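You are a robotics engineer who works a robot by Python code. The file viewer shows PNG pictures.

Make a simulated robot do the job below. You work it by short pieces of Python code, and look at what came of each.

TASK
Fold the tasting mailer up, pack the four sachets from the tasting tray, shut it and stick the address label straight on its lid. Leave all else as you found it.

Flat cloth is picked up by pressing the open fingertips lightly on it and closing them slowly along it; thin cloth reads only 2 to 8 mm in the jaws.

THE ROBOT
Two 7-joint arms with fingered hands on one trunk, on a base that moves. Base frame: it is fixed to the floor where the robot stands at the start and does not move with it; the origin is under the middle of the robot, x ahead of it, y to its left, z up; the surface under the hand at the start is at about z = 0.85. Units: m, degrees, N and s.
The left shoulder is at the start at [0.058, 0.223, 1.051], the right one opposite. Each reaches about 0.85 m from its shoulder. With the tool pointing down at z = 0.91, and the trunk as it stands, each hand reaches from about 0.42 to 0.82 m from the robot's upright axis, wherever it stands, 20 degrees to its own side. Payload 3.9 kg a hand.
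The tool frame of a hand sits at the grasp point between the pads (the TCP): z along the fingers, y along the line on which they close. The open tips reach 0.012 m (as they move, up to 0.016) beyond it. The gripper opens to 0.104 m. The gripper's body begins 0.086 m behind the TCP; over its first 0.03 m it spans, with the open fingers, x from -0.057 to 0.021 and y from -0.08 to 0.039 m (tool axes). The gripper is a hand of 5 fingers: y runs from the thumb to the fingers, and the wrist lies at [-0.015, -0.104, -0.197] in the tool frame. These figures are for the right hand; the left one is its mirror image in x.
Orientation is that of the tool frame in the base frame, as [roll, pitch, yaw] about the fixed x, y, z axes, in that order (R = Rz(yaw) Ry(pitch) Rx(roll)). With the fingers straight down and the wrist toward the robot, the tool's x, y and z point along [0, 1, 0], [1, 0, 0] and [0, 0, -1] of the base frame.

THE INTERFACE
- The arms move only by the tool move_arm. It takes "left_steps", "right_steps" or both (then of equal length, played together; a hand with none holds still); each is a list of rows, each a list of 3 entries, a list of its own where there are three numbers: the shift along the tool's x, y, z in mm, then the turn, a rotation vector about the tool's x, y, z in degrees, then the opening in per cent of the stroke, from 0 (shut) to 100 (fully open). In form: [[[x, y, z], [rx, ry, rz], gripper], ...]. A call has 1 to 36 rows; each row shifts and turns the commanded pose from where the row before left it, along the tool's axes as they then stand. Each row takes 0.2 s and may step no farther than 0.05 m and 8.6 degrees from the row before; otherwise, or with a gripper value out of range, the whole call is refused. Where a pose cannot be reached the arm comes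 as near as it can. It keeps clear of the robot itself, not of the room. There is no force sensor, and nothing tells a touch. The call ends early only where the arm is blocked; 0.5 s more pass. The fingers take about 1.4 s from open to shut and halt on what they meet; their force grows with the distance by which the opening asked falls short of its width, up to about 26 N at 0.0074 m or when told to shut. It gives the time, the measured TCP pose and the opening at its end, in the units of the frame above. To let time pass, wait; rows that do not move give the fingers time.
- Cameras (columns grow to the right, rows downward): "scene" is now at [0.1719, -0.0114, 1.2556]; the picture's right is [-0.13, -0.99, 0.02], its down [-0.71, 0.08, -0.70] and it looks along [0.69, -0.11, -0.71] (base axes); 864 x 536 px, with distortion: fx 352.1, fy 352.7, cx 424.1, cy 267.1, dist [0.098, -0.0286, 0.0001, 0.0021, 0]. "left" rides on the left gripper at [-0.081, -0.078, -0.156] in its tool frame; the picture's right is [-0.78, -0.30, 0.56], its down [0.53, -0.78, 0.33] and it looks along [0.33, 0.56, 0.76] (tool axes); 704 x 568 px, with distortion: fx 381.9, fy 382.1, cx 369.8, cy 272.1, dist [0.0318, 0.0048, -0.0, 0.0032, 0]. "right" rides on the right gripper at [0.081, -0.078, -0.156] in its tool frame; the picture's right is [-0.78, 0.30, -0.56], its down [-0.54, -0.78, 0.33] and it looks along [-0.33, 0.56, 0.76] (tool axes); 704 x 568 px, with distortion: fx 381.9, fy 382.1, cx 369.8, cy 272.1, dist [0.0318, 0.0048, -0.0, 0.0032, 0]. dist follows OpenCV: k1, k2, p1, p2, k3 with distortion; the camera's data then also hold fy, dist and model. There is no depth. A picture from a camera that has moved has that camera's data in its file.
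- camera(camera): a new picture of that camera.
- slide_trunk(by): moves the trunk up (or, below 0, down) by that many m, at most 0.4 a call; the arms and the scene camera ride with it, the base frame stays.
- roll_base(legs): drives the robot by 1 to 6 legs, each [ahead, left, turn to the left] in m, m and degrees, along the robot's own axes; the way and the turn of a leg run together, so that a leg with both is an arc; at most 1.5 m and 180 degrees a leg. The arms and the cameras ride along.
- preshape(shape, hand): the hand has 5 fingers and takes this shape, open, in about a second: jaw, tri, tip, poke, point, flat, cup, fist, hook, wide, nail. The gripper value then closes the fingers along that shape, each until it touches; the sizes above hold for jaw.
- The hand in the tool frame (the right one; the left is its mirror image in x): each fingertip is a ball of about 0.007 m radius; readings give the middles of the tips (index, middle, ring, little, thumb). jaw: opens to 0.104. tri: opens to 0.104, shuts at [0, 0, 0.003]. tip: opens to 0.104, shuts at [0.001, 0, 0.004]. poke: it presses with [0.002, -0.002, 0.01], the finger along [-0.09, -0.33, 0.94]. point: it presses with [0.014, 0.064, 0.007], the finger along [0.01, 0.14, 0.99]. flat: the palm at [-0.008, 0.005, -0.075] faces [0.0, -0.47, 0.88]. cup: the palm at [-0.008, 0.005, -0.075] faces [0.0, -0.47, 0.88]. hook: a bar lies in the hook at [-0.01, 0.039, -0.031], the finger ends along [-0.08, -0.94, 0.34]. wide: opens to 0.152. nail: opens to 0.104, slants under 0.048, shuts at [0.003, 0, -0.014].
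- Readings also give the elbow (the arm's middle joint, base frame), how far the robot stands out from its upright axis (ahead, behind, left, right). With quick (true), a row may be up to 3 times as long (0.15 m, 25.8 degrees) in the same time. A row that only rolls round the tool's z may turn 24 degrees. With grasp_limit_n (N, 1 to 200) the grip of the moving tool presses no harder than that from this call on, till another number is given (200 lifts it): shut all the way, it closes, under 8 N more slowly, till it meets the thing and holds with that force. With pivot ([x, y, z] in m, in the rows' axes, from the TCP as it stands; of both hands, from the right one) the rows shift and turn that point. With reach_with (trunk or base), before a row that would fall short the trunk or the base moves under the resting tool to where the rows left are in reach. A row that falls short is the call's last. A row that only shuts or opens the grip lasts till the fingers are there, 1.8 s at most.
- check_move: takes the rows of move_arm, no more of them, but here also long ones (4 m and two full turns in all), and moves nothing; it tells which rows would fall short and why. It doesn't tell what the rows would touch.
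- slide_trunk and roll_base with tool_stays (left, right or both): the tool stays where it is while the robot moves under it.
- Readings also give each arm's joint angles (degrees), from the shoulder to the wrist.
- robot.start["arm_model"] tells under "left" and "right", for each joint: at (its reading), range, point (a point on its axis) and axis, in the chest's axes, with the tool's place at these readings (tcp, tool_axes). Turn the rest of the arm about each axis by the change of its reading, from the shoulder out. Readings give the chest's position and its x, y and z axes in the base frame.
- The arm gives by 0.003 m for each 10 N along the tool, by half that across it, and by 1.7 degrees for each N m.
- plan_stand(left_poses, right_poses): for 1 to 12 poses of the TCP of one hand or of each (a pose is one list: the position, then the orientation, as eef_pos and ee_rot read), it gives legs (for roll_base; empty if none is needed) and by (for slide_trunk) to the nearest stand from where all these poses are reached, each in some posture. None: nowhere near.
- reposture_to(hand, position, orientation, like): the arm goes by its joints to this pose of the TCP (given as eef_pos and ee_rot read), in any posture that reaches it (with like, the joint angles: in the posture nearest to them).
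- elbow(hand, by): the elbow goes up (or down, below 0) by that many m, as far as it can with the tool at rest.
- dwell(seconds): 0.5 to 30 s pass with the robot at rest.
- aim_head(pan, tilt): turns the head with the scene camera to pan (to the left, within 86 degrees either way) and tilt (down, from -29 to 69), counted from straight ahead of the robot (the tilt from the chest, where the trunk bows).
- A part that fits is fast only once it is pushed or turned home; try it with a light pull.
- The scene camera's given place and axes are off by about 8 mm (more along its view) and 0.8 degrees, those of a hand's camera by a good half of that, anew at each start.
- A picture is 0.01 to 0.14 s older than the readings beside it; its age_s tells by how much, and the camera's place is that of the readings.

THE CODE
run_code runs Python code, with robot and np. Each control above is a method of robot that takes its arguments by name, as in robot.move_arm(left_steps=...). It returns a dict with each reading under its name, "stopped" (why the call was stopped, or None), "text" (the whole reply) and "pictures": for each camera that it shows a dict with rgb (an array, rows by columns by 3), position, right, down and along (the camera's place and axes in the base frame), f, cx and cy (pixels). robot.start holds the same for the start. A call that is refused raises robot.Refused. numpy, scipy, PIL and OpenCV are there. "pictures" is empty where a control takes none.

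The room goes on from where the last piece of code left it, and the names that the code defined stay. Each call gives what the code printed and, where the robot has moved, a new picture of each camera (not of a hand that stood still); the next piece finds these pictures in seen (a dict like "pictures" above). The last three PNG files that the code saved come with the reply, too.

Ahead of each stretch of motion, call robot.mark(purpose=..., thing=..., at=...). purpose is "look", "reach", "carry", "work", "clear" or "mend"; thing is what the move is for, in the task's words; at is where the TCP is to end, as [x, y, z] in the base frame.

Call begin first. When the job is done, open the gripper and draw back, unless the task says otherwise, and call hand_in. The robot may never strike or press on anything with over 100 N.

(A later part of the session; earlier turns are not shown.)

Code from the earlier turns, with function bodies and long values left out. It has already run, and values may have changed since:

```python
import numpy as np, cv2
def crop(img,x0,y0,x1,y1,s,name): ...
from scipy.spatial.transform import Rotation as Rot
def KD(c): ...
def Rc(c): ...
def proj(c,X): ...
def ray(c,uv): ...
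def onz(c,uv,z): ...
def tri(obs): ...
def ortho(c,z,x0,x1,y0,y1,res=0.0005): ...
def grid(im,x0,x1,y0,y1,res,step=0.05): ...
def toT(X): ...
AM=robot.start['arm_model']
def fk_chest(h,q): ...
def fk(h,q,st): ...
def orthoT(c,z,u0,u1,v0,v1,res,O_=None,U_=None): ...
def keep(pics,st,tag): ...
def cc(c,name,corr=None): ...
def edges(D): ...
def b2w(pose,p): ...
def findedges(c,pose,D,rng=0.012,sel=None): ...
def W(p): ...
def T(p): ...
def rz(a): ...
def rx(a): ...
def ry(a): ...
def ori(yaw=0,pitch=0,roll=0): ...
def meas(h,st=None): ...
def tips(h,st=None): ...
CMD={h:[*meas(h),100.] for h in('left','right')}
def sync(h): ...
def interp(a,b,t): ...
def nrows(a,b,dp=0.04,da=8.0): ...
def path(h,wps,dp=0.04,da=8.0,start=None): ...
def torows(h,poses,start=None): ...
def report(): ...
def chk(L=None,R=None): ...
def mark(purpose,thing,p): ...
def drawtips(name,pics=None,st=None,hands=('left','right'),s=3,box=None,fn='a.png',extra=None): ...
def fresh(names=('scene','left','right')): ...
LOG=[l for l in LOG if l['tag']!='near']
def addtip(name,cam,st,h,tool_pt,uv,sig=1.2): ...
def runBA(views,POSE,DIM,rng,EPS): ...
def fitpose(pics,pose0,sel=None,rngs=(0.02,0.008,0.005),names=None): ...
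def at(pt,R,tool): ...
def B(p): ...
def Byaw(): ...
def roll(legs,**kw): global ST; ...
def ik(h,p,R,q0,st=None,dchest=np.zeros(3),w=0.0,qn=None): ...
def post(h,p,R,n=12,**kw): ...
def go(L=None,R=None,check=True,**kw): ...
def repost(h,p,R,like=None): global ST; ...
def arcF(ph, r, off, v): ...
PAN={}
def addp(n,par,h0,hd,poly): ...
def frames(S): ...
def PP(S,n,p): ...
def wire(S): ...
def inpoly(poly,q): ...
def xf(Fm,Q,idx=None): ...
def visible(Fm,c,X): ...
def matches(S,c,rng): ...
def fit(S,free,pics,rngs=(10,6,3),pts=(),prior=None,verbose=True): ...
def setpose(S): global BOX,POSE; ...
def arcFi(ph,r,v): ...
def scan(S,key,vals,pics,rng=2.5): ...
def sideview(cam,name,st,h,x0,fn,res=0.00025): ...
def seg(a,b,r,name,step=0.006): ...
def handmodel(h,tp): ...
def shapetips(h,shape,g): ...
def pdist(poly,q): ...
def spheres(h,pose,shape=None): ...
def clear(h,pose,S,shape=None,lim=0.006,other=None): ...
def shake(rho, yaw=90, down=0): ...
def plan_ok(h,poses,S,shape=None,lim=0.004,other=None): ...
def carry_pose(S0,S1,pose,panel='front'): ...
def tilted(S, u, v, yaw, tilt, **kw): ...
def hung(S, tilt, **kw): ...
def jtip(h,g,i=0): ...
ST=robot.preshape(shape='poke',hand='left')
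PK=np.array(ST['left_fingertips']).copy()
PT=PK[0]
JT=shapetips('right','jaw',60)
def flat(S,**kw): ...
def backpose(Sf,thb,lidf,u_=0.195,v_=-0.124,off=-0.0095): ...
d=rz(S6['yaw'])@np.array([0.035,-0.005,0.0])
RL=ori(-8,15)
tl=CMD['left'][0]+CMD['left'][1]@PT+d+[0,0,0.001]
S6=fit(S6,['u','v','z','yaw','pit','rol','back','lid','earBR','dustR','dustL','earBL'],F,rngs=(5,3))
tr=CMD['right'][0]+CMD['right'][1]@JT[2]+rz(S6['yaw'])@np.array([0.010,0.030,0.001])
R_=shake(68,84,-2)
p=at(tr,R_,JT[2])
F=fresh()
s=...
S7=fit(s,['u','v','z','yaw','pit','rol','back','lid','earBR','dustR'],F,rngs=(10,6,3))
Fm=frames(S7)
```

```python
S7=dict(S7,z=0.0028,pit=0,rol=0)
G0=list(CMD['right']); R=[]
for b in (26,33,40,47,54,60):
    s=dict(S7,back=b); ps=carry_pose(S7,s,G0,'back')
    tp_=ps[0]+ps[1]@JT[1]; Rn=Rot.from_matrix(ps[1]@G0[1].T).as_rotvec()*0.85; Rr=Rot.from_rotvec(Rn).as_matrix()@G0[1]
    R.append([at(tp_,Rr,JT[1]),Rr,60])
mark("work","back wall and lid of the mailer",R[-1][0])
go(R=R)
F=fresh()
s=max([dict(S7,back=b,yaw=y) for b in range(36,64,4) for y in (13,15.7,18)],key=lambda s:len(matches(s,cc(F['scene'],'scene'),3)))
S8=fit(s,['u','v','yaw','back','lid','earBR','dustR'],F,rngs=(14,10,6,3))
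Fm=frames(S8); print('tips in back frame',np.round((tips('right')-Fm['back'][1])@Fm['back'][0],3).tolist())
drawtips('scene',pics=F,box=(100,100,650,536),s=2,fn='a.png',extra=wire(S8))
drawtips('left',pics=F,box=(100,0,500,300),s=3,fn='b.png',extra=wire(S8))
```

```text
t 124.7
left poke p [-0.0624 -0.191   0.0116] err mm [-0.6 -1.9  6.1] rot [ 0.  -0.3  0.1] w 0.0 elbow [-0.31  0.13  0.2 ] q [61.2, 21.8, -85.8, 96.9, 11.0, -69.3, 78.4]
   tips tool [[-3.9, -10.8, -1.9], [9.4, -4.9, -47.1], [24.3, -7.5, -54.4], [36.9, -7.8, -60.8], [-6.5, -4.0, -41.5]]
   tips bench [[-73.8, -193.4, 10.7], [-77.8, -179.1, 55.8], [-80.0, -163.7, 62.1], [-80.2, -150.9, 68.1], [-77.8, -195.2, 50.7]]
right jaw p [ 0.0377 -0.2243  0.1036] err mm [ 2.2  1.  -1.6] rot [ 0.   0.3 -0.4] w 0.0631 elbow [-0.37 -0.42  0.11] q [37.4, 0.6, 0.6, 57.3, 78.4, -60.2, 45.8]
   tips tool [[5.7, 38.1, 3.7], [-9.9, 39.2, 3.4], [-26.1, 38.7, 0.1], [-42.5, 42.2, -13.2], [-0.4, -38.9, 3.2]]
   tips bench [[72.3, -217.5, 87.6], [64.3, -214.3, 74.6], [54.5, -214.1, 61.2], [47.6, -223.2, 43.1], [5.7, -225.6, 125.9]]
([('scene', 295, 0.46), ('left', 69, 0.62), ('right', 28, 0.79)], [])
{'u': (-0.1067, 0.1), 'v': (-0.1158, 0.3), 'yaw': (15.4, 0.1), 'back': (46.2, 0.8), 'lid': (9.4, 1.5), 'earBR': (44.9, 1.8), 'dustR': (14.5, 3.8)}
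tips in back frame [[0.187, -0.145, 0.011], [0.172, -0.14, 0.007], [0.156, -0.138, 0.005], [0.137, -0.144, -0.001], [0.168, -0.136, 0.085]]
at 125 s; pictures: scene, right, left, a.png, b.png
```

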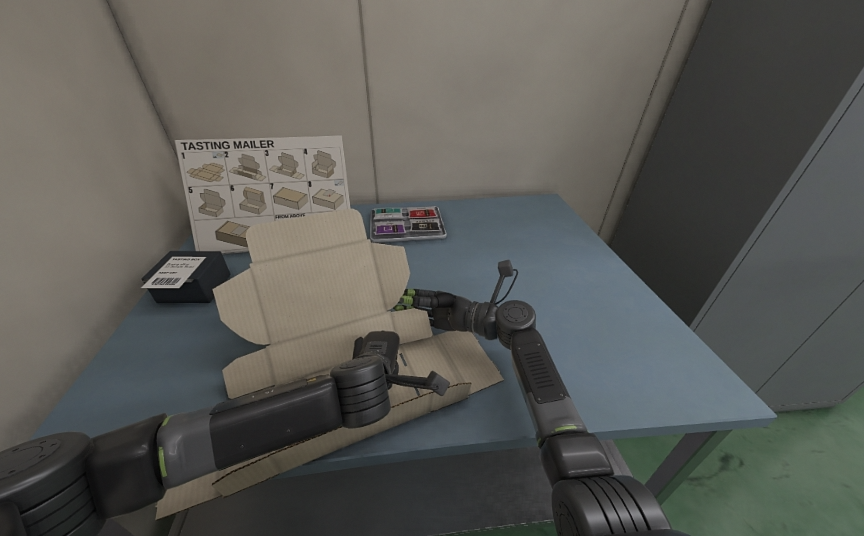

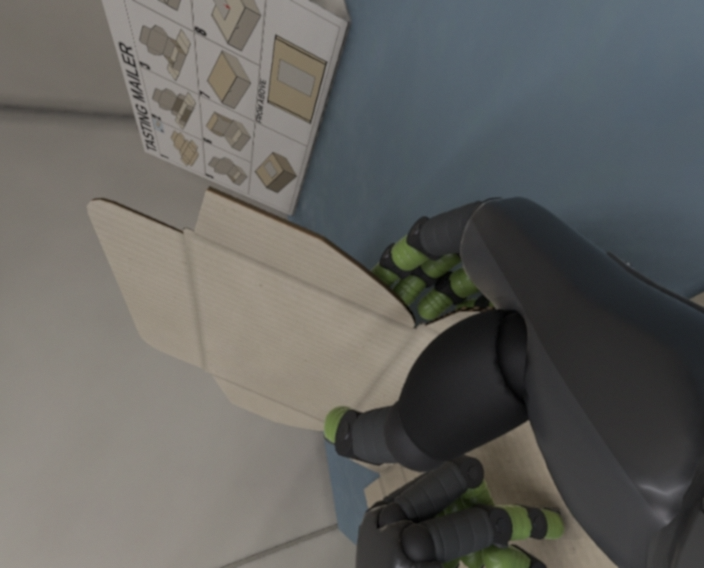

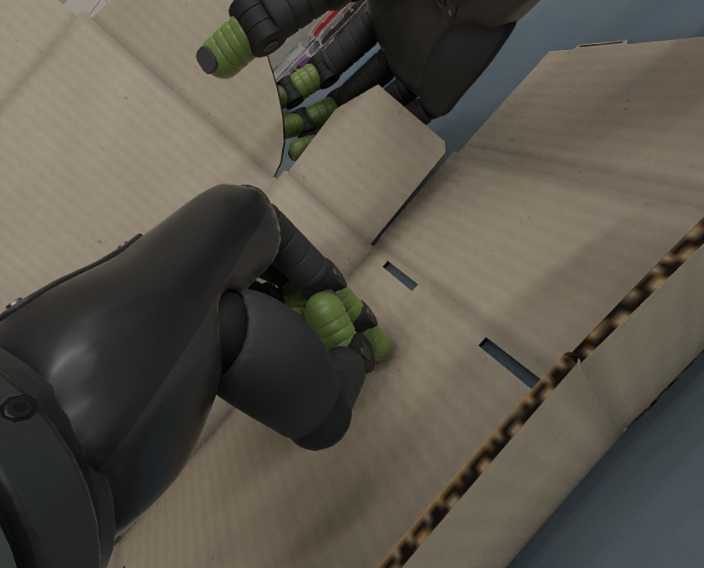

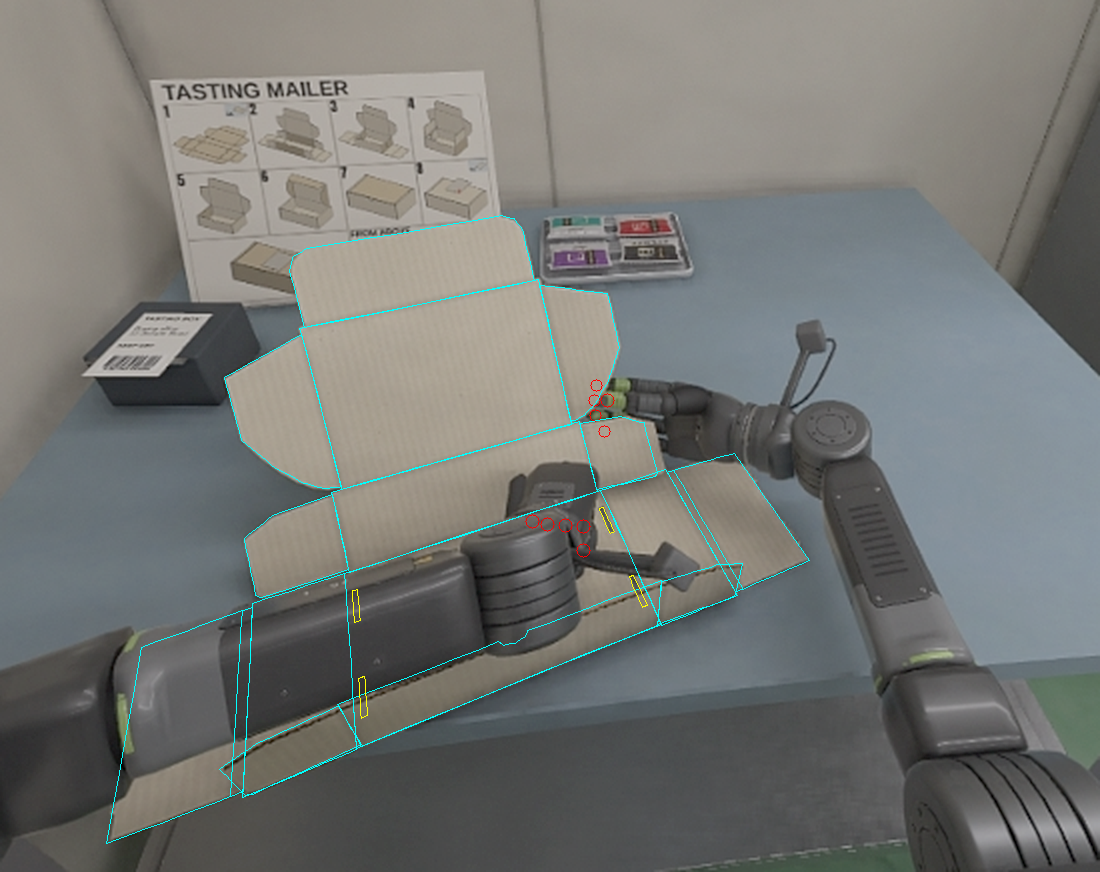

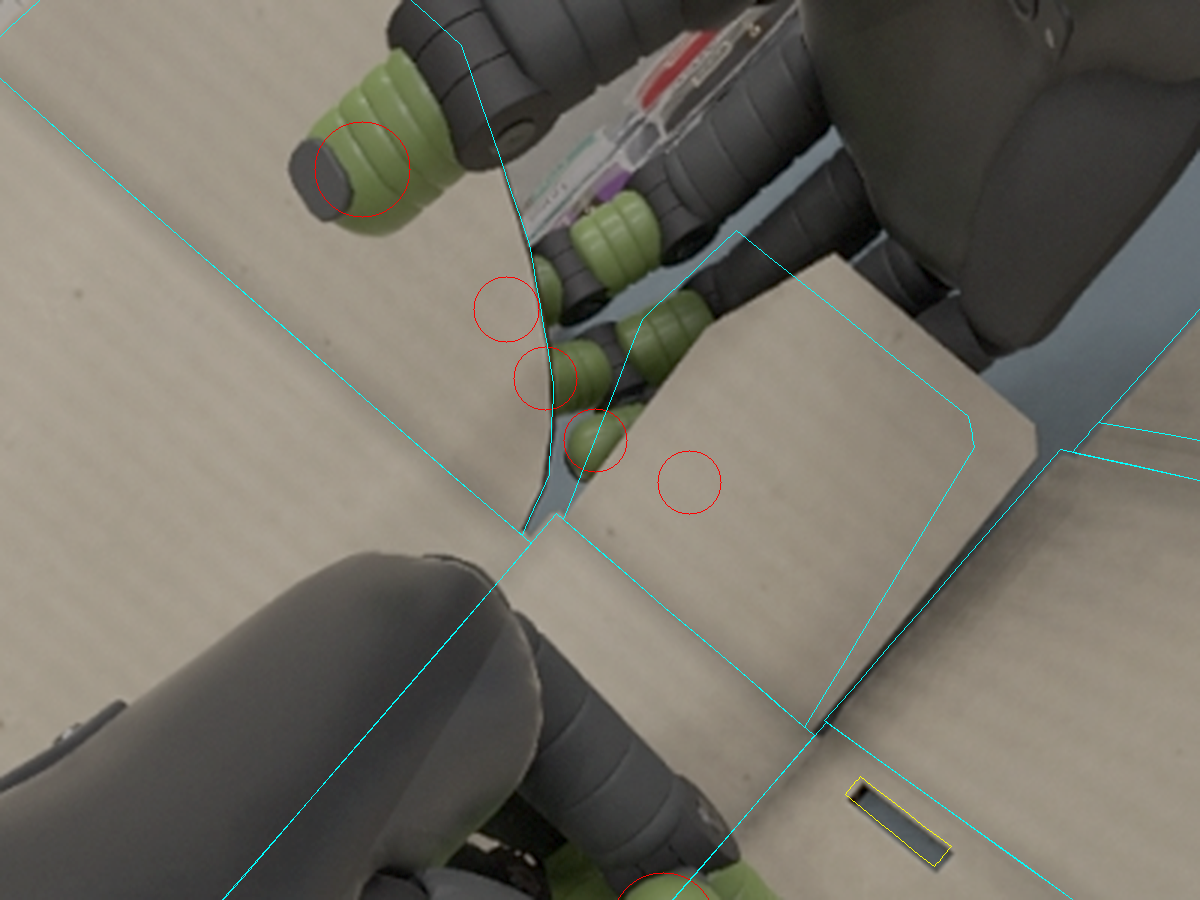

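```python
print(S8)
report()
```

```text
{'u': np.float64(-0.10665638204232585), 'v': np.float64(-0.11581528438780567), 'z': 0.0028, 'yaw': np.float64(15.363498543322923), 'pit': 0, 'rol': 0, 'front': np.float64(84.8708403283721), 'back': np.float64(46.22986445963751), 'lid': np.float64(9.433495180280795), 'tuck': 0.0, 'earFL': np.float64(-2.059305071690327), 'earBL': np.float64(-1.0627794446428882), 'outL': 0, 'stripL': 0.0, 'inL': 0.0, 'dustL': np.float64(0.6684848712339919), 'earFR': np.float64(-1.4365544135955923), 'earBR': np.float64(44.911381059806864), 'outR': 0, 'stripR': 0.0, 'inR': 0.0, 'dustR': np.float64(14.548399201329588)}
left poke p [-0.0624 -0.191   0.0116] err mm [-0.6 -1.9  6.1] rot [ 0.  -0.3  0.1] w 0.0 elbow [-0.31  0.13  0.2 ] q [61.2, 21.8, -85.8, 96.9, 11.0, -69.3, 78.4]
   tips tool [[-3.9, -10.8, -1.9], [9.4, -4.9, -47.1], [24.3, -7.5, -54.4], [36.9, -7.8, -60.8], [-6.5, -4.0, -41.5]]
   tips bench [[-73.8, -193.4, 10.7], [-77.8, -179.1, 55.8], [-80.0, -163.7, 62.1], [-80.2, -150.9, 68.1], [-77.8, -195.2, 50.7]]
right jaw p [ 0.0377 -0.2243  0.1036] err mm [ 2.2  1.  -1.6] rot [ 0.   0.3 -0.4] w 0.0631 elbow [-0.37 -0.42  0.11] q [37.4, 0.6, 0.6, 57.3, 78.4, -60.2, 45.8]
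   tips tool [[5.7, 38.1, 3.7], [-9.9, 39.2, 3.4], [-26.1, 38.7, 0.1], [-42.5, 42.2, -13.2], [-0.4, -38.9, 3.2]]
   tips bench [[72.3, -217.5, 87.6], [64.3, -214.3, 74.6], [54.5, -214.1, 61.2], [47.6, -223.2, 43.1], [5.7, -225.6, 125.9]]
at 125 s; pictures: none, as the robot has not moved
```

```python
F=fresh()
from PIL import Image
for k in F: Image.fromarray(F[k]['rgb']).save(f'cur_{k}.png')
```

```text
at 125 s; pictures: cur_scene.png, cur_left.png, cur_right.png
```

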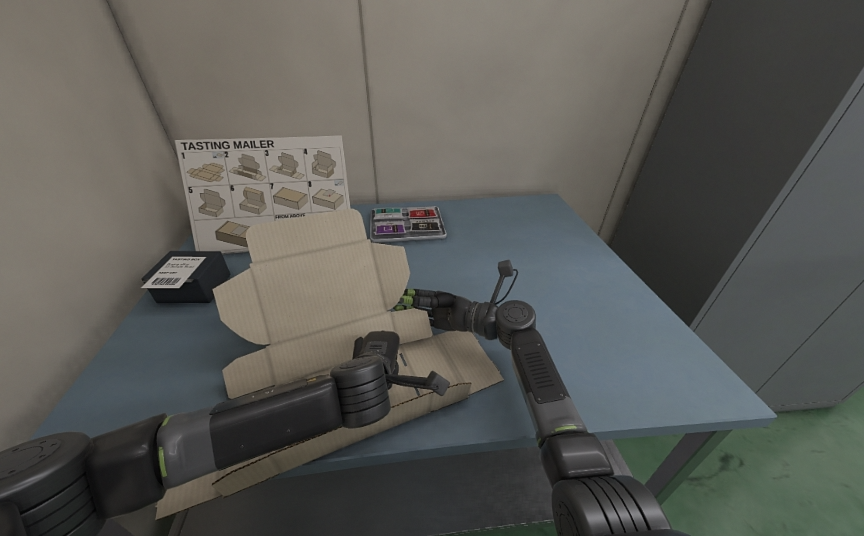

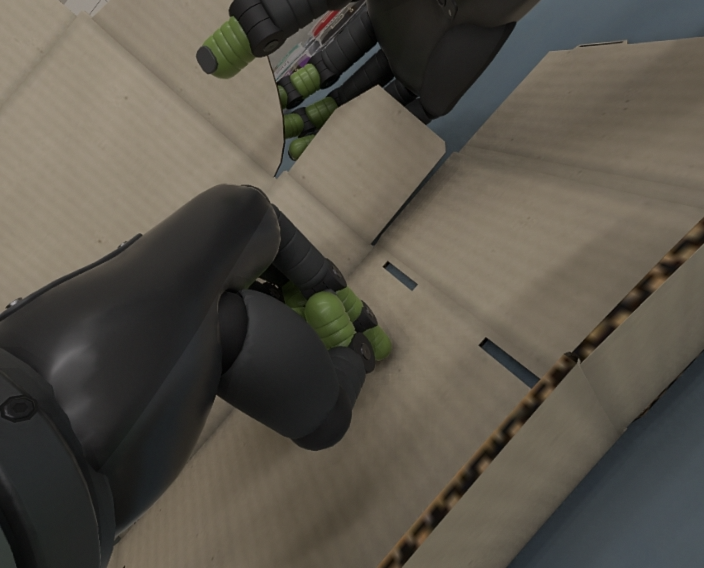

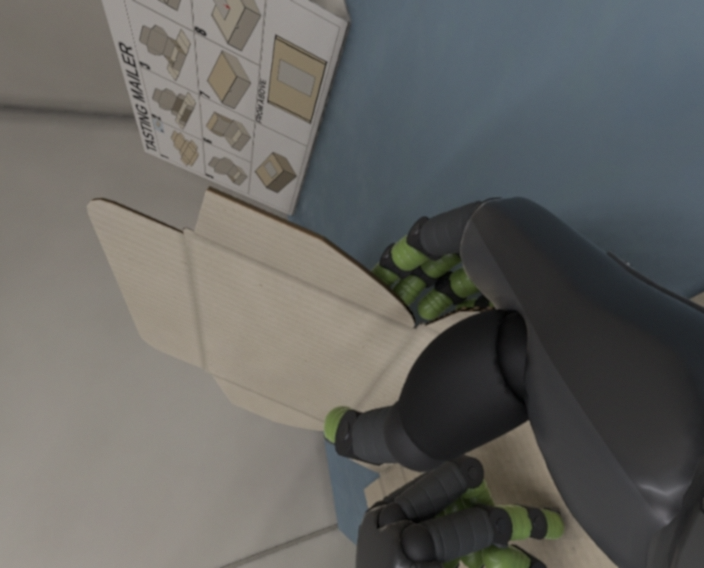

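```python
print([ (l['tag'] if isinstance(l,dict) else l[-1] if isinstance(l[-1],str) else type(l)) for l in LOG] if isinstance(LOG,list) else list(LOG.keys()))
crop(F['scene']['rgb'],165,125,365,265,6,'a.png')
drawtips('scene',pics=F,box=(130,180,560,536),s=3,fn='b.png',extra=wire(S8))
```

```text
['start', 'start', 'start', 'raised', 'raised', 'raised', 'near', 'near', 'near', 'corners', 'corners', 'corners', 'overbendF', 'overbendF', 'overbendF', 'pulledF', 'pulledF', 'pulledF']
at 125 s; pictures: a.png, b.png
```

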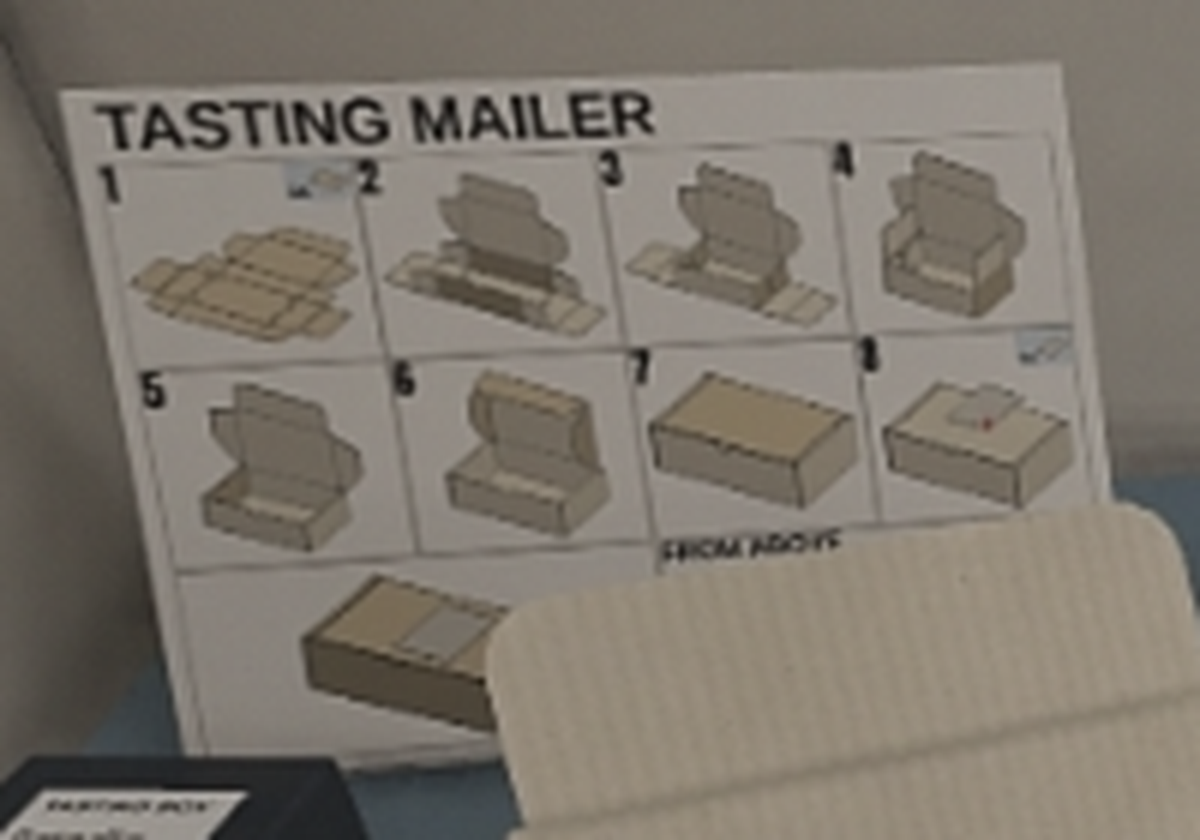

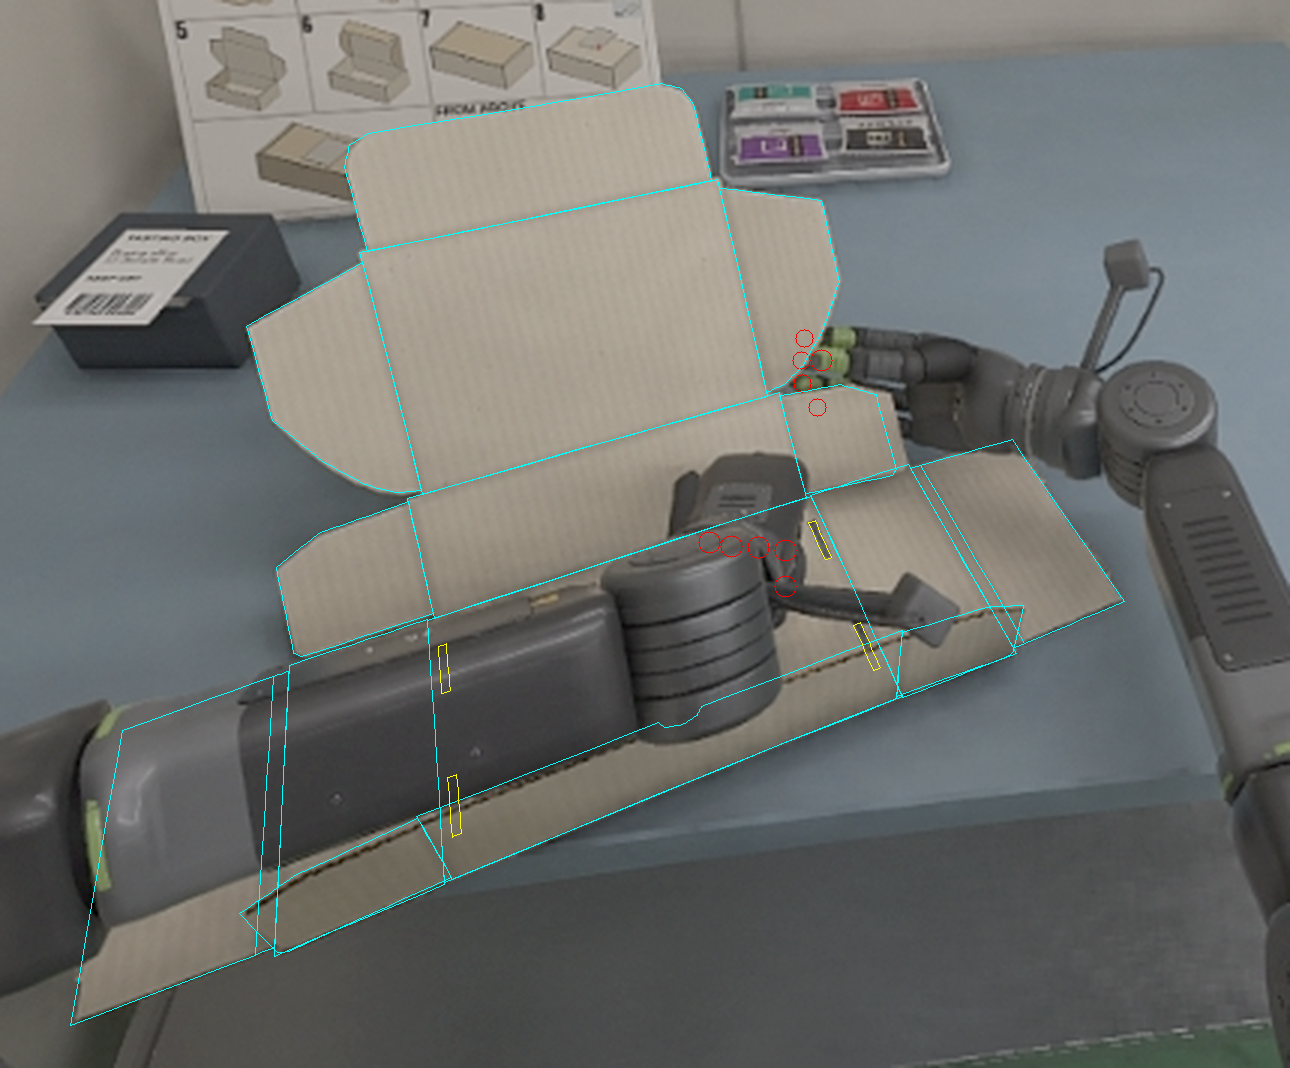

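```python
print('PK',np.round(PK,4)); print('PT',np.round(PT,4)); print('JT',np.round(JT,4))
S8['earBR']=18
def mind(h,pose,S,tp,pans):
    X,r,n=spheres(h,pose,tp); Fm=frames(S); best=(9,'')
    for pn in pans:
        R,t=Fm[pn]; d=pdist(PAN[pn]['poly'],(X-t)@R+[0,0,0.0014])-r-0.0014
        i=d.argmin()
        if d[i]<best[0]: best=(d[i],n[i]+'|'+pn)
    return best
tipL=tips('left')[0]; tpL=np.array(ST['left_fingertips'])
print(tipL, tpL[0])
for yaw in (15,-10,-30,-50):
  for pit in (15,25,32):
    for rol in (-15,0,15):
        R_=ori(yaw,pit,rol); pose=[at(tipL,R_,tpL[0]),R_,0]
        th=90
        while th<145 and mind('left',pose,dict(S8,back=th+1,lid=0),tpL,['back','lid','tuck','dustL','dustR'])[0]>0: th+=1
        fr=95
        while fr>30 and mind('left',pose,dict(S8,front=fr),tpL,['front','earFR','earFL'])[0]<0: fr-=1
        print(yaw,pit,rol,'lid max',th,mind('left',pose,dict(S8,back=th+1,lid=0),tpL,['back','lid','tuck'])[1],'front max',fr,mind('left',pose,dict(S8,front=fr+1),tpL,['front','earFR'])[1])
```

```text
PK [[-0.0032 -0.0014  0.0028]
 [ 0.0094 -0.0049 -0.0471]
 [ 0.0243 -0.0075 -0.0544]
 [ 0.0369 -0.0078 -0.0608]
 [-0.0055 -0.0028 -0.0413]]
PT [-0.0032 -0.0014  0.0028]
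JT [[ 0.006   0.0385  0.004 ]
 [-0.011   0.0382  0.004 ]
 [-0.0276  0.0392  0.    ]
 [-0.0426  0.0382 -0.0162]
 [ 0.     -0.0392  0.0024]]
[-0.07379339 -0.19335285  0.01066045] [-0.0039 -0.0108 -0.0019]
15 15 -15 lid max 113 middle1|lid front max 95 flange|front
15 15 0 lid max 113 middle1|lid front max 95 flange|front
15 15 15 lid max 113 middle1|lid front max 95 flange|front
15 25 -15 lid max 119 middle1|lid front max 79 flange|front
15 25 0 lid max 119 middle1|lid front max 87 flange|front
15 25 15 lid max 119 middle1|lid front max 88 flange|front
15 32 -15 lid max 124 middle1|lid front max 61 flange|front
15 32 0 lid max 124 middle1|lid front max 67 flange|front
15 32 15 lid max 124 middle1|lid front max 67 flange|front
-10 15 -15 lid max 100 palm|lid front max 95 flange|front
-10 15 0 lid max 105 palm|lid front max 95 flange|front
-10 15 15 lid max 110 palm|lid front max 95 flange|front
-10 25 -15 lid max 107 palm|lid front max 95 flange|front
-10 25 0 lid max 112 palm|lid front max 95 flange|front
-10 25 15 lid max 116 palm|lid front max 89 flange|front
-10 32 -15 lid max 112 palm|lid front max 49 wrist|front
-10 32 0 lid max 117 palm|lid front max 76 flange|front
-10 32 15 lid max 121 palm|lid front max 69 flange|front
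-30 15 -15 lid max 90 palm|lid front max 95 wrist|front
-30 15 0 lid max 99 palm|lid front max 95 flange|front
-30 15 15 lid max 107 palm|lid front max 95 flange|front
-30 25 -15 lid max 95 palm|lid front max 95 wrist|front
-30 25 0 lid max 105 palm|lid front max 95 wrist|front
-30 25 15 lid max 112 palm|lid front max 95 flange|front
-30 32 -15 lid max 99 palm|lid front max 71 wrist|front
-30 32 0 lid max 109 palm|lid front max 62 wrist|front
-30 32 15 lid max 116 palm|lid front max 77 flange|front
-50 15 -15 lid max 90 palm|lid front max 95 camera|front
-50 15 0 lid max 94 palm|lid front max 95 wrist|front
-50 15 15 lid max 105 palm|lid front max 95 flange|front
-50 25 -15 lid max 90 palm|lid front max 95 camera|front
-50 25 0 lid max 98 palm|lid front max 95 wrist|front
-50 25 15 lid max 109 palm|lid front max 95 wrist|front
-50 32 -15 lid max 90 palm|lid front max 95 camera|front
-50 32 0 lid max 101 palm|lid front max 89 wrist|front
-50 32 15 lid max 111 palm|lid front max 63 wrist|front
at 125 s; pictures: none, as the robot has not moved
```

```python
am=robot.start['arm_model']
print([ (j['range']) for j in am['left']['joints']] if 'joints' in am['left'] else am['left'].keys())
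print(CMD['left'][0],CMD['right'][0])
R0,t0=frames(S8)['back']
print('right tips in back frame',np.round((tips('right')-t0)@R0,3))
R0,t0=frames(S8)['base']
print('left tip in base frame',np.round((tips('left')[0]-t0)@R0,3))
```

```text
dict_keys(['at', 'range', 'point', 'axis', 'slides', 'tcp', 'tool_axes'])
[-0.06183404 -0.18918114  0.00545665] [ 0.03549025 -0.2253025   0.10519114]
right tips in back frame [[ 0.187 -0.145  0.011]
 [ 0.172 -0.14   0.007]
 [ 0.156 -0.138  0.005]
 [ 0.137 -0.144 -0.001]
 [ 0.168 -0.136  0.085]]
left tip in base frame [ 0.011 -0.083  0.008]
at 125 s; pictures: none, as the robot has not moved
```

```python
def bp2(Sf,thb,lidf,rho,yw,dn,u_=0.19,v_=-0.10,g=60,off=-0.0098):
    s=dict(Sf,back=thb,lid=lidf); R_=shake(rho,yw,dn); tp=shapetips('right','jaw',g)
    Rl,tl=frames(s)['lid']; n=Rl[:,2]
    p=at(PP(s,'lid',[u_,v_,off]),R_,tp[0])
    # shift so that the foremost of the three long fingers touches
    d=((p+tp[:3]@R_.T-tl)@n).max()-off
    return [p-n*d,R_,g],s
RL=ori(10,25,5); poseL=[at(tipL,RL,tpL[0]),RL,0]
qL=np.array(ST['left_joints'] if 'left_joints' in ST else 0)
print([k for k in ST.keys()])
```

```text
['stopped', 'text', 'time_s', 'left_eef_pos', 'left_ee_rot', 'left_gripper_width', 'left_shape', 'left_fingertips', 'left_joint angles', 'left_elbow', 'right_eef_pos', 'right_ee_rot', 'right_gripper_width', 'right_shape', 'right_fingertips', 'right_joint angles', 'right_elbow', "right joints allow a turn about the tool's z of", 'trunk travel left (down, up)', 'robot x, y, heading', 'stands out', 'chest position', 'chest axes', 'head pan, tilt', 'pictures']
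at 125 s; pictures: none, as the robot has not moved
```

```python
qL=np.array(ST['left_joint angles']); qR=np.array(ST['right_joint angles'])
print(AM['right']['range'])
q,e,el,wr,m=ik('left',poseL[0],poseL[1],qL); print('L',np.round(q),round(e,1),np.round(el,2),np.round(wr,2),round(m))
oL=spheres('left',poseL,tpL)
Sq=dict(S8,yaw=13,earBR=8,dustR=6)
q=qR
for thb,lidf,rho,yw,dn,u_,v_ in [(30,0,48,88,3,0.21,-0.13),(32,0,45,92,3,0.2,-0.10),(50,5,30,95,3,0.19,-0.10),(70,5,12,97,4,0.185,-0.10),(90,5,-8,98,10,0.18,-0.10),(105,5,-20,98,16,0.175,-0.10),(122,0,-30,98,24,0.17,-0.10)]:
    po,s=bp2(Sq,thb,lidf,rho,yw,dn,u_,v_)
    q,e,el,wr,m=ik('right',po[0],po[1],q)
    Rl,tl=frames(s)['back']
    print(thb,np.round(po[0],3),np.round(q),round(e,1),'wr',np.round(wr,2),'el',np.round(el,2),round(m),'\n    ',clear('right',po,s,'jaw',0.003,oL), np.round((po[0]+JT[:4]@po[1].T-tl)@Rl*1000).tolist())
```

```text
[[-66.0, 170.0], [-23.0, 147.0], [-147.0, 147.0], [2.0, 144.0], [-164.0, 164.0], [-115.0, 115.0], [-172.0, 172.0]]
L [ 51.  11. -79.  91. -11. -91.  83.] 0.0 [-0.33  0.07  0.15] [-0.24 -0.22  0.15] 24
30 [ 0.085 -0.199  0.084] [ 56.   5. -25.  38.  77. -55.  62.] 0.0 wr [-0.   -0.39  0.16] el [-0.3  -0.44  0.18] 28 
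     {'palm|earBR': -6, 'little1|earBR': -3, 'index3|dustR': 2} [[210.0, -129.0, -10.0], [194.0, -127.0, -14.0], [177.0, -128.0, -17.0], [159.0, -141.0, -17.0]]
32 [ 0.067 -0.174  0.081] [ 56.   7. -37.  40.  89. -51.  59.] 0.0 wr [-0.01 -0.37  0.15] el [-0.3  -0.45  0.18] 30 
     {'palm|earBR': -13, 'little1|earBR': -10, 'index1|dustR': -7, 'ring1|earBR': -3, 'index3|lid': 0} [[200.0, -99.0, -10.0], [184.0, -98.0, -14.0], [167.0, -100.0, -18.0], [150.0, -114.0, -18.0]]
50 [ 0.032 -0.184  0.098] [ 47.  13. -35.  58.  91. -46.  49.] 0.0 wr [-0.05 -0.39  0.15] el [-0.34 -0.48  0.15] 36 
     {'little1|earBR': -9, 'palm|earBR': -8, 'index1|dustR': -6, 'ring1|earBR': -5, 'index3|lid': 0, 'little3|back': 2, 'middle3|lid': 2} [[191.0, -99.0, -7.0], [174.0, -99.0, -10.0], [158.0, -103.0, -13.0], [142.0, -118.0, -12.0]]
70 [-0.003 -0.194  0.102] [ 38.  14. -27.  67.  96. -44.  26.] 0.0 wr [-0.08 -0.4   0.12] el [-0.37 -0.49  0.11] 37 
     {'palm|earBR': -8, 'little1|earBR': -8, 'index1|dustR': -5, 'ring1|earBR': -3, 'index3|lid': 0, 'little3|back': 1, 'middle3|lid': 1} [[186.0, -99.0, -7.0], [169.0, -100.0, -9.0], [153.0, -105.0, -12.0], [138.0, -122.0, -11.0]]
90 [-0.035 -0.204  0.093] [ 31.  13. -20.  71. 101. -48.  -2.] 0.0 wr [-0.11 -0.42  0.1 ] el [-0.4  -0.48  0.09] 36 
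     {'thumb3|other palm': -12, 'palm|earBR': -8, 'little1|earBR': -6, 'index1|dustR': -4, 'index3|lid': 0, 'middle3|lid': 1, 'ring3|back': 3} [[181.0, -99.0, -8.0], [164.0, -103.0, -10.0], [149.0, -110.0, -12.0], [137.0, -128.0, -12.0]]
105 [-0.055 -0.212  0.081] [ 28.  12. -17.  72. 103. -52. -18.] 0.0 wr [-0.12 -0.43  0.09] el [-0.42 -0.48  0.08] 35 
     {'palm|earBR': -1, 'palm|dustR': -1, 'index3|lid': 0, 'middle3|lid': 0, 'index1|dustR': 0, 'middle3|back': 1, 'little1|earBR': 1} [[176.0, -99.0, -8.0], [159.0, -104.0, -9.0], [145.0, -113.0, -12.0], [135.0, -133.0, -12.0]]
122 [-0.073 -0.221  0.064] [ 26.  14. -17.  73. 103. -55. -30.] 0.0 wr [-0.13 -0.44  0.08] el [-0.42 -0.49  0.08] 37 
     {'palm|dustR': -3, 'middle3|back': 0, 'index3|lid': 0, 'middle3|lid': 0, 'ring3|back': 1, 'ring3|earBR': 2, 'middle3|dustR': 2} [[170.0, -99.0, -10.0], [154.0, -106.0, -10.0], [140.0, -116.0, -11.0], [133.0, -137.0, -12.0]]
at 125 s; pictures: none, as the robot has not moved
```

```python
q=qR
PL=[(30,0,48,92,0,0.21,-0.13),(33,0,45,98,0,0.2,-0.10),(50,5,30,106,0,0.19,-0.10),(70,5,12,116,3,0.185,-0.10),(90,5,-6,124,10,0.18,-0.10),(105,5,-16,127,18,0.175,-0.10),(122,0,-26,128,28,0.17,-0.10),(130,-8,-30,128,32,0.165,-0.10)]
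for thb,lidf,rho,yw,dn,u_,v_ in PL:
    po,s=bp2(Sq,thb,lidf,rho,yw,dn,u_,v_)
    q,e,el,wr,m=ik('right',po[0],po[1],q)
    Rl,tl=frames(s)['back']
    print(thb,np.round(po[0],3),np.round(q),round(e,1),'wr',np.round(wr,2),'el',np.round(el,2),round(m),'\n    ',clear('right',po,s,'jaw',0.003,oL), np.round((po[0]+JT@po[1].T-tl)@Rl*1000).tolist())
```

```text
30 [ 0.085 -0.203  0.084] [ 62.   4. -27.  23.  89. -58.  49.] 0.0 wr [ 0.01 -0.4   0.15] el [-0.28 -0.43  0.21] 21 
     {'palm|earBR': -3, 'index3|dustR': 2} [[210.0, -129.0, -10.0], [194.0, -127.0, -14.0], [177.0, -129.0, -18.0], [160.0, -142.0, -18.0], [189.0, -120.0, 64.0]]
33 [ 0.067 -0.179  0.083] [ 63.   2. -30.  21.  94. -60.  41.] 0.0 wr [ 0.01 -0.39  0.15] el [-0.28 -0.42  0.22] 19 
     {'palm|earBR': -14, 'index1|dustR': -3, 'little1|earBR': -2, 'index3|lid': 0} [[200.0, -99.0, -10.0], [183.0, -98.0, -13.0], [167.0, -101.0, -18.0], [151.0, -117.0, -19.0], [178.0, -96.0, 65.0]]
50 [ 0.034 -0.191  0.097] [ 56.   7. -27.  34.  99. -63.  28.] 0.0 wr [-0.01 -0.41  0.14] el [-0.3  -0.45  0.18] 30 
     {'palm|earBR': -10, 'index3|lid': 0, 'middle3|lid': 1, 'little1|earBR': 1} [[191.0, -99.0, -7.0], [174.0, -100.0, -10.0], [158.0, -104.0, -14.0], [144.0, -121.0, -16.0], [171.0, -105.0, 68.0]]
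70 [ 0.002 -0.206  0.102] [ 55.   6. -20.  29. 102. -74.   2.] 0.0 wr [-0.01 -0.43  0.12] el [-0.3  -0.45  0.18] 27 
     {'index3|lid': 0, 'palm|earBR': 0, 'middle3|lid': 1} [[186.0, -99.0, -7.0], [169.0, -101.0, -10.0], [153.0, -106.0, -14.0], [140.0, -124.0, -18.0], [170.0, -118.0, 67.0]]
90 [-0.027 -0.219  0.095] [ 64.   4. -25.   8. 113. -86. -31.] 0.4 wr [-0.   -0.44  0.1 ] el [-0.28 -0.43  0.23] 6 
     {'index3|lid': 0, 'middle3|lid': 1} [[181.0, -99.0, -8.0], [164.0, -102.0, -10.0], [149.0, -107.0, -15.0], [137.0, -124.0, -22.0], [167.0, -131.0, 63.0]]
105 [-0.046 -0.227  0.083] [ 62.   4. -12.  11.  97. -91. -42.] 0.0 wr [-0.   -0.45  0.1 ] el [-0.28 -0.43  0.22] 9 
     {'index3|lid': 0, 'middle3|lid': 0, 'middle3|back': 1} [[176.0, -99.0, -8.0], [159.0, -102.0, -10.0], [144.0, -108.0, -15.0], [132.0, -125.0, -23.0], [167.0, -138.0, 59.0]]
122 [-0.062 -0.234  0.067] [ 58.   7. -25.  22. 107. -90. -50.] 0.0 wr [-0.01 -0.45  0.11] el [-0.3  -0.45  0.19] 20 
     {'index3|lid': 0, 'middle3|back': 1, 'middle3|lid': 1, 'index3|other index1': 6} [[170.0, -99.0, -10.0], [153.0, -103.0, -11.0], [138.0, -109.0, -15.0], [126.0, -125.0, -24.0], [169.0, -146.0, 53.0]]
130 [-0.065 -0.236  0.055] [ 58.   7. -26.  20. 106. -91. -57.] 0.0 wr [-0.01 -0.45  0.1 ] el [-0.29 -0.45  0.2 ] 18 
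     {'index3|lid': 0, 'index3|other index1': 0, 'middle3|back': 1} [[163.0, -99.0, -11.0], [147.0, -103.0, -11.0], [131.0, -109.0, -15.0], [119.0, -125.0, -24.0], [166.0, -149.0, 49.0]]
at 125 s; pictures: none, as the robot has not moved
```

```python
cmdtip=CMD['left'][0]+CMD['left'][1]@tpL[0]
pL=[at(cmdtip,RL,tpL[0]),RL,CMD['left'][2]]
Sq=dict(S8,yaw=14,earBR=8,dustR=6)
p1,_=bp2(Sq,30,0,48,90,0,0.21,-0.132); p2,_=bp2(Sq,33,0,45,96,0,0.2,-0.10)
Rr=path('right',[(p1[0],p1[1],60,4),(p2[0],p2[1],60,4)])
Ll=path('left',[(pL[0],pL[1],None,6)])
mark('work','mailer back wall',p2[0])
go(L=Ll,R=Rr)
keep(ST['pictures'],ST,'reback')
F=fresh()
S9=fit(dict(Sq,back=36,lid=2),['u','v','yaw','back','lid','front','dustR','earBR'],F)
drawtips('scene',pics=F,box=(130,180,560,536),s=3,fn='b.png',extra=wire(S9))
```

```text
t 126.8
left poke p [-0.0657 -0.1876  0.0105] err mm [-2.1 -1.8  2.8] rot [ 0.1 -0.1 -0.3] w 0.0 elbow [-0.31  0.07  0.18] q [57.3, 11.4, -88.1, 91.4, -5.1, -92.6, 90.9]
   tips tool [[-1.0, 1.7, 4.0], [9.4, -4.9, -47.1], [24.3, -7.5, -54.4], [36.9, -7.8, -60.8], [-6.2, -3.4, -40.7]]
   tips bench [[-62.3, -187.6, 7.5], [-90.8, -186.6, 51.7], [-99.2, -173.6, 58.3], [-104.7, -162.4, 64.9], [-83.6, -200.5, 45.4]]
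right jaw p [ 0.0694 -0.1744  0.0837] err mm [2.2 0.1 0.8] rot [-0.2 -0.4 -0.3] w 0.0626 elbow [-0.29 -0.41  0.19] q [57.6, -1.6, -7.6, 28.8, 69.3, -63.3, 45.8]
   tips tool [[6.1, 38.7, 4.0], [-10.2, 37.4, 3.5], [-26.1, 38.7, 0.1], [-42.1, 40.0, -12.8], [-0.4, -38.9, 3.2]]
   tips bench [[100.6, -167.2, 60.8], [88.4, -169.1, 50.1], [78.5, -173.7, 37.9], [69.7, -187.7, 25.7], [41.3, -174.0, 110.8]]
([('scene', 161, 0.34), ('left', 32, 0.43), ('right', 57, 0.76)], [])
{'u': (-0.1137, 0.2), 'v': (-0.1103, 0.4), 'yaw': (20.4, 0.1), 'back': (26.1, 1.2), 'lid': (9.1, 1.7), 'front': (83.1, 0.7), 'dustR': (6.7, 3.6), 'earBR': (-1.2, 2.0)}
at 127 s; pictures: scene, right, left, b.png
```

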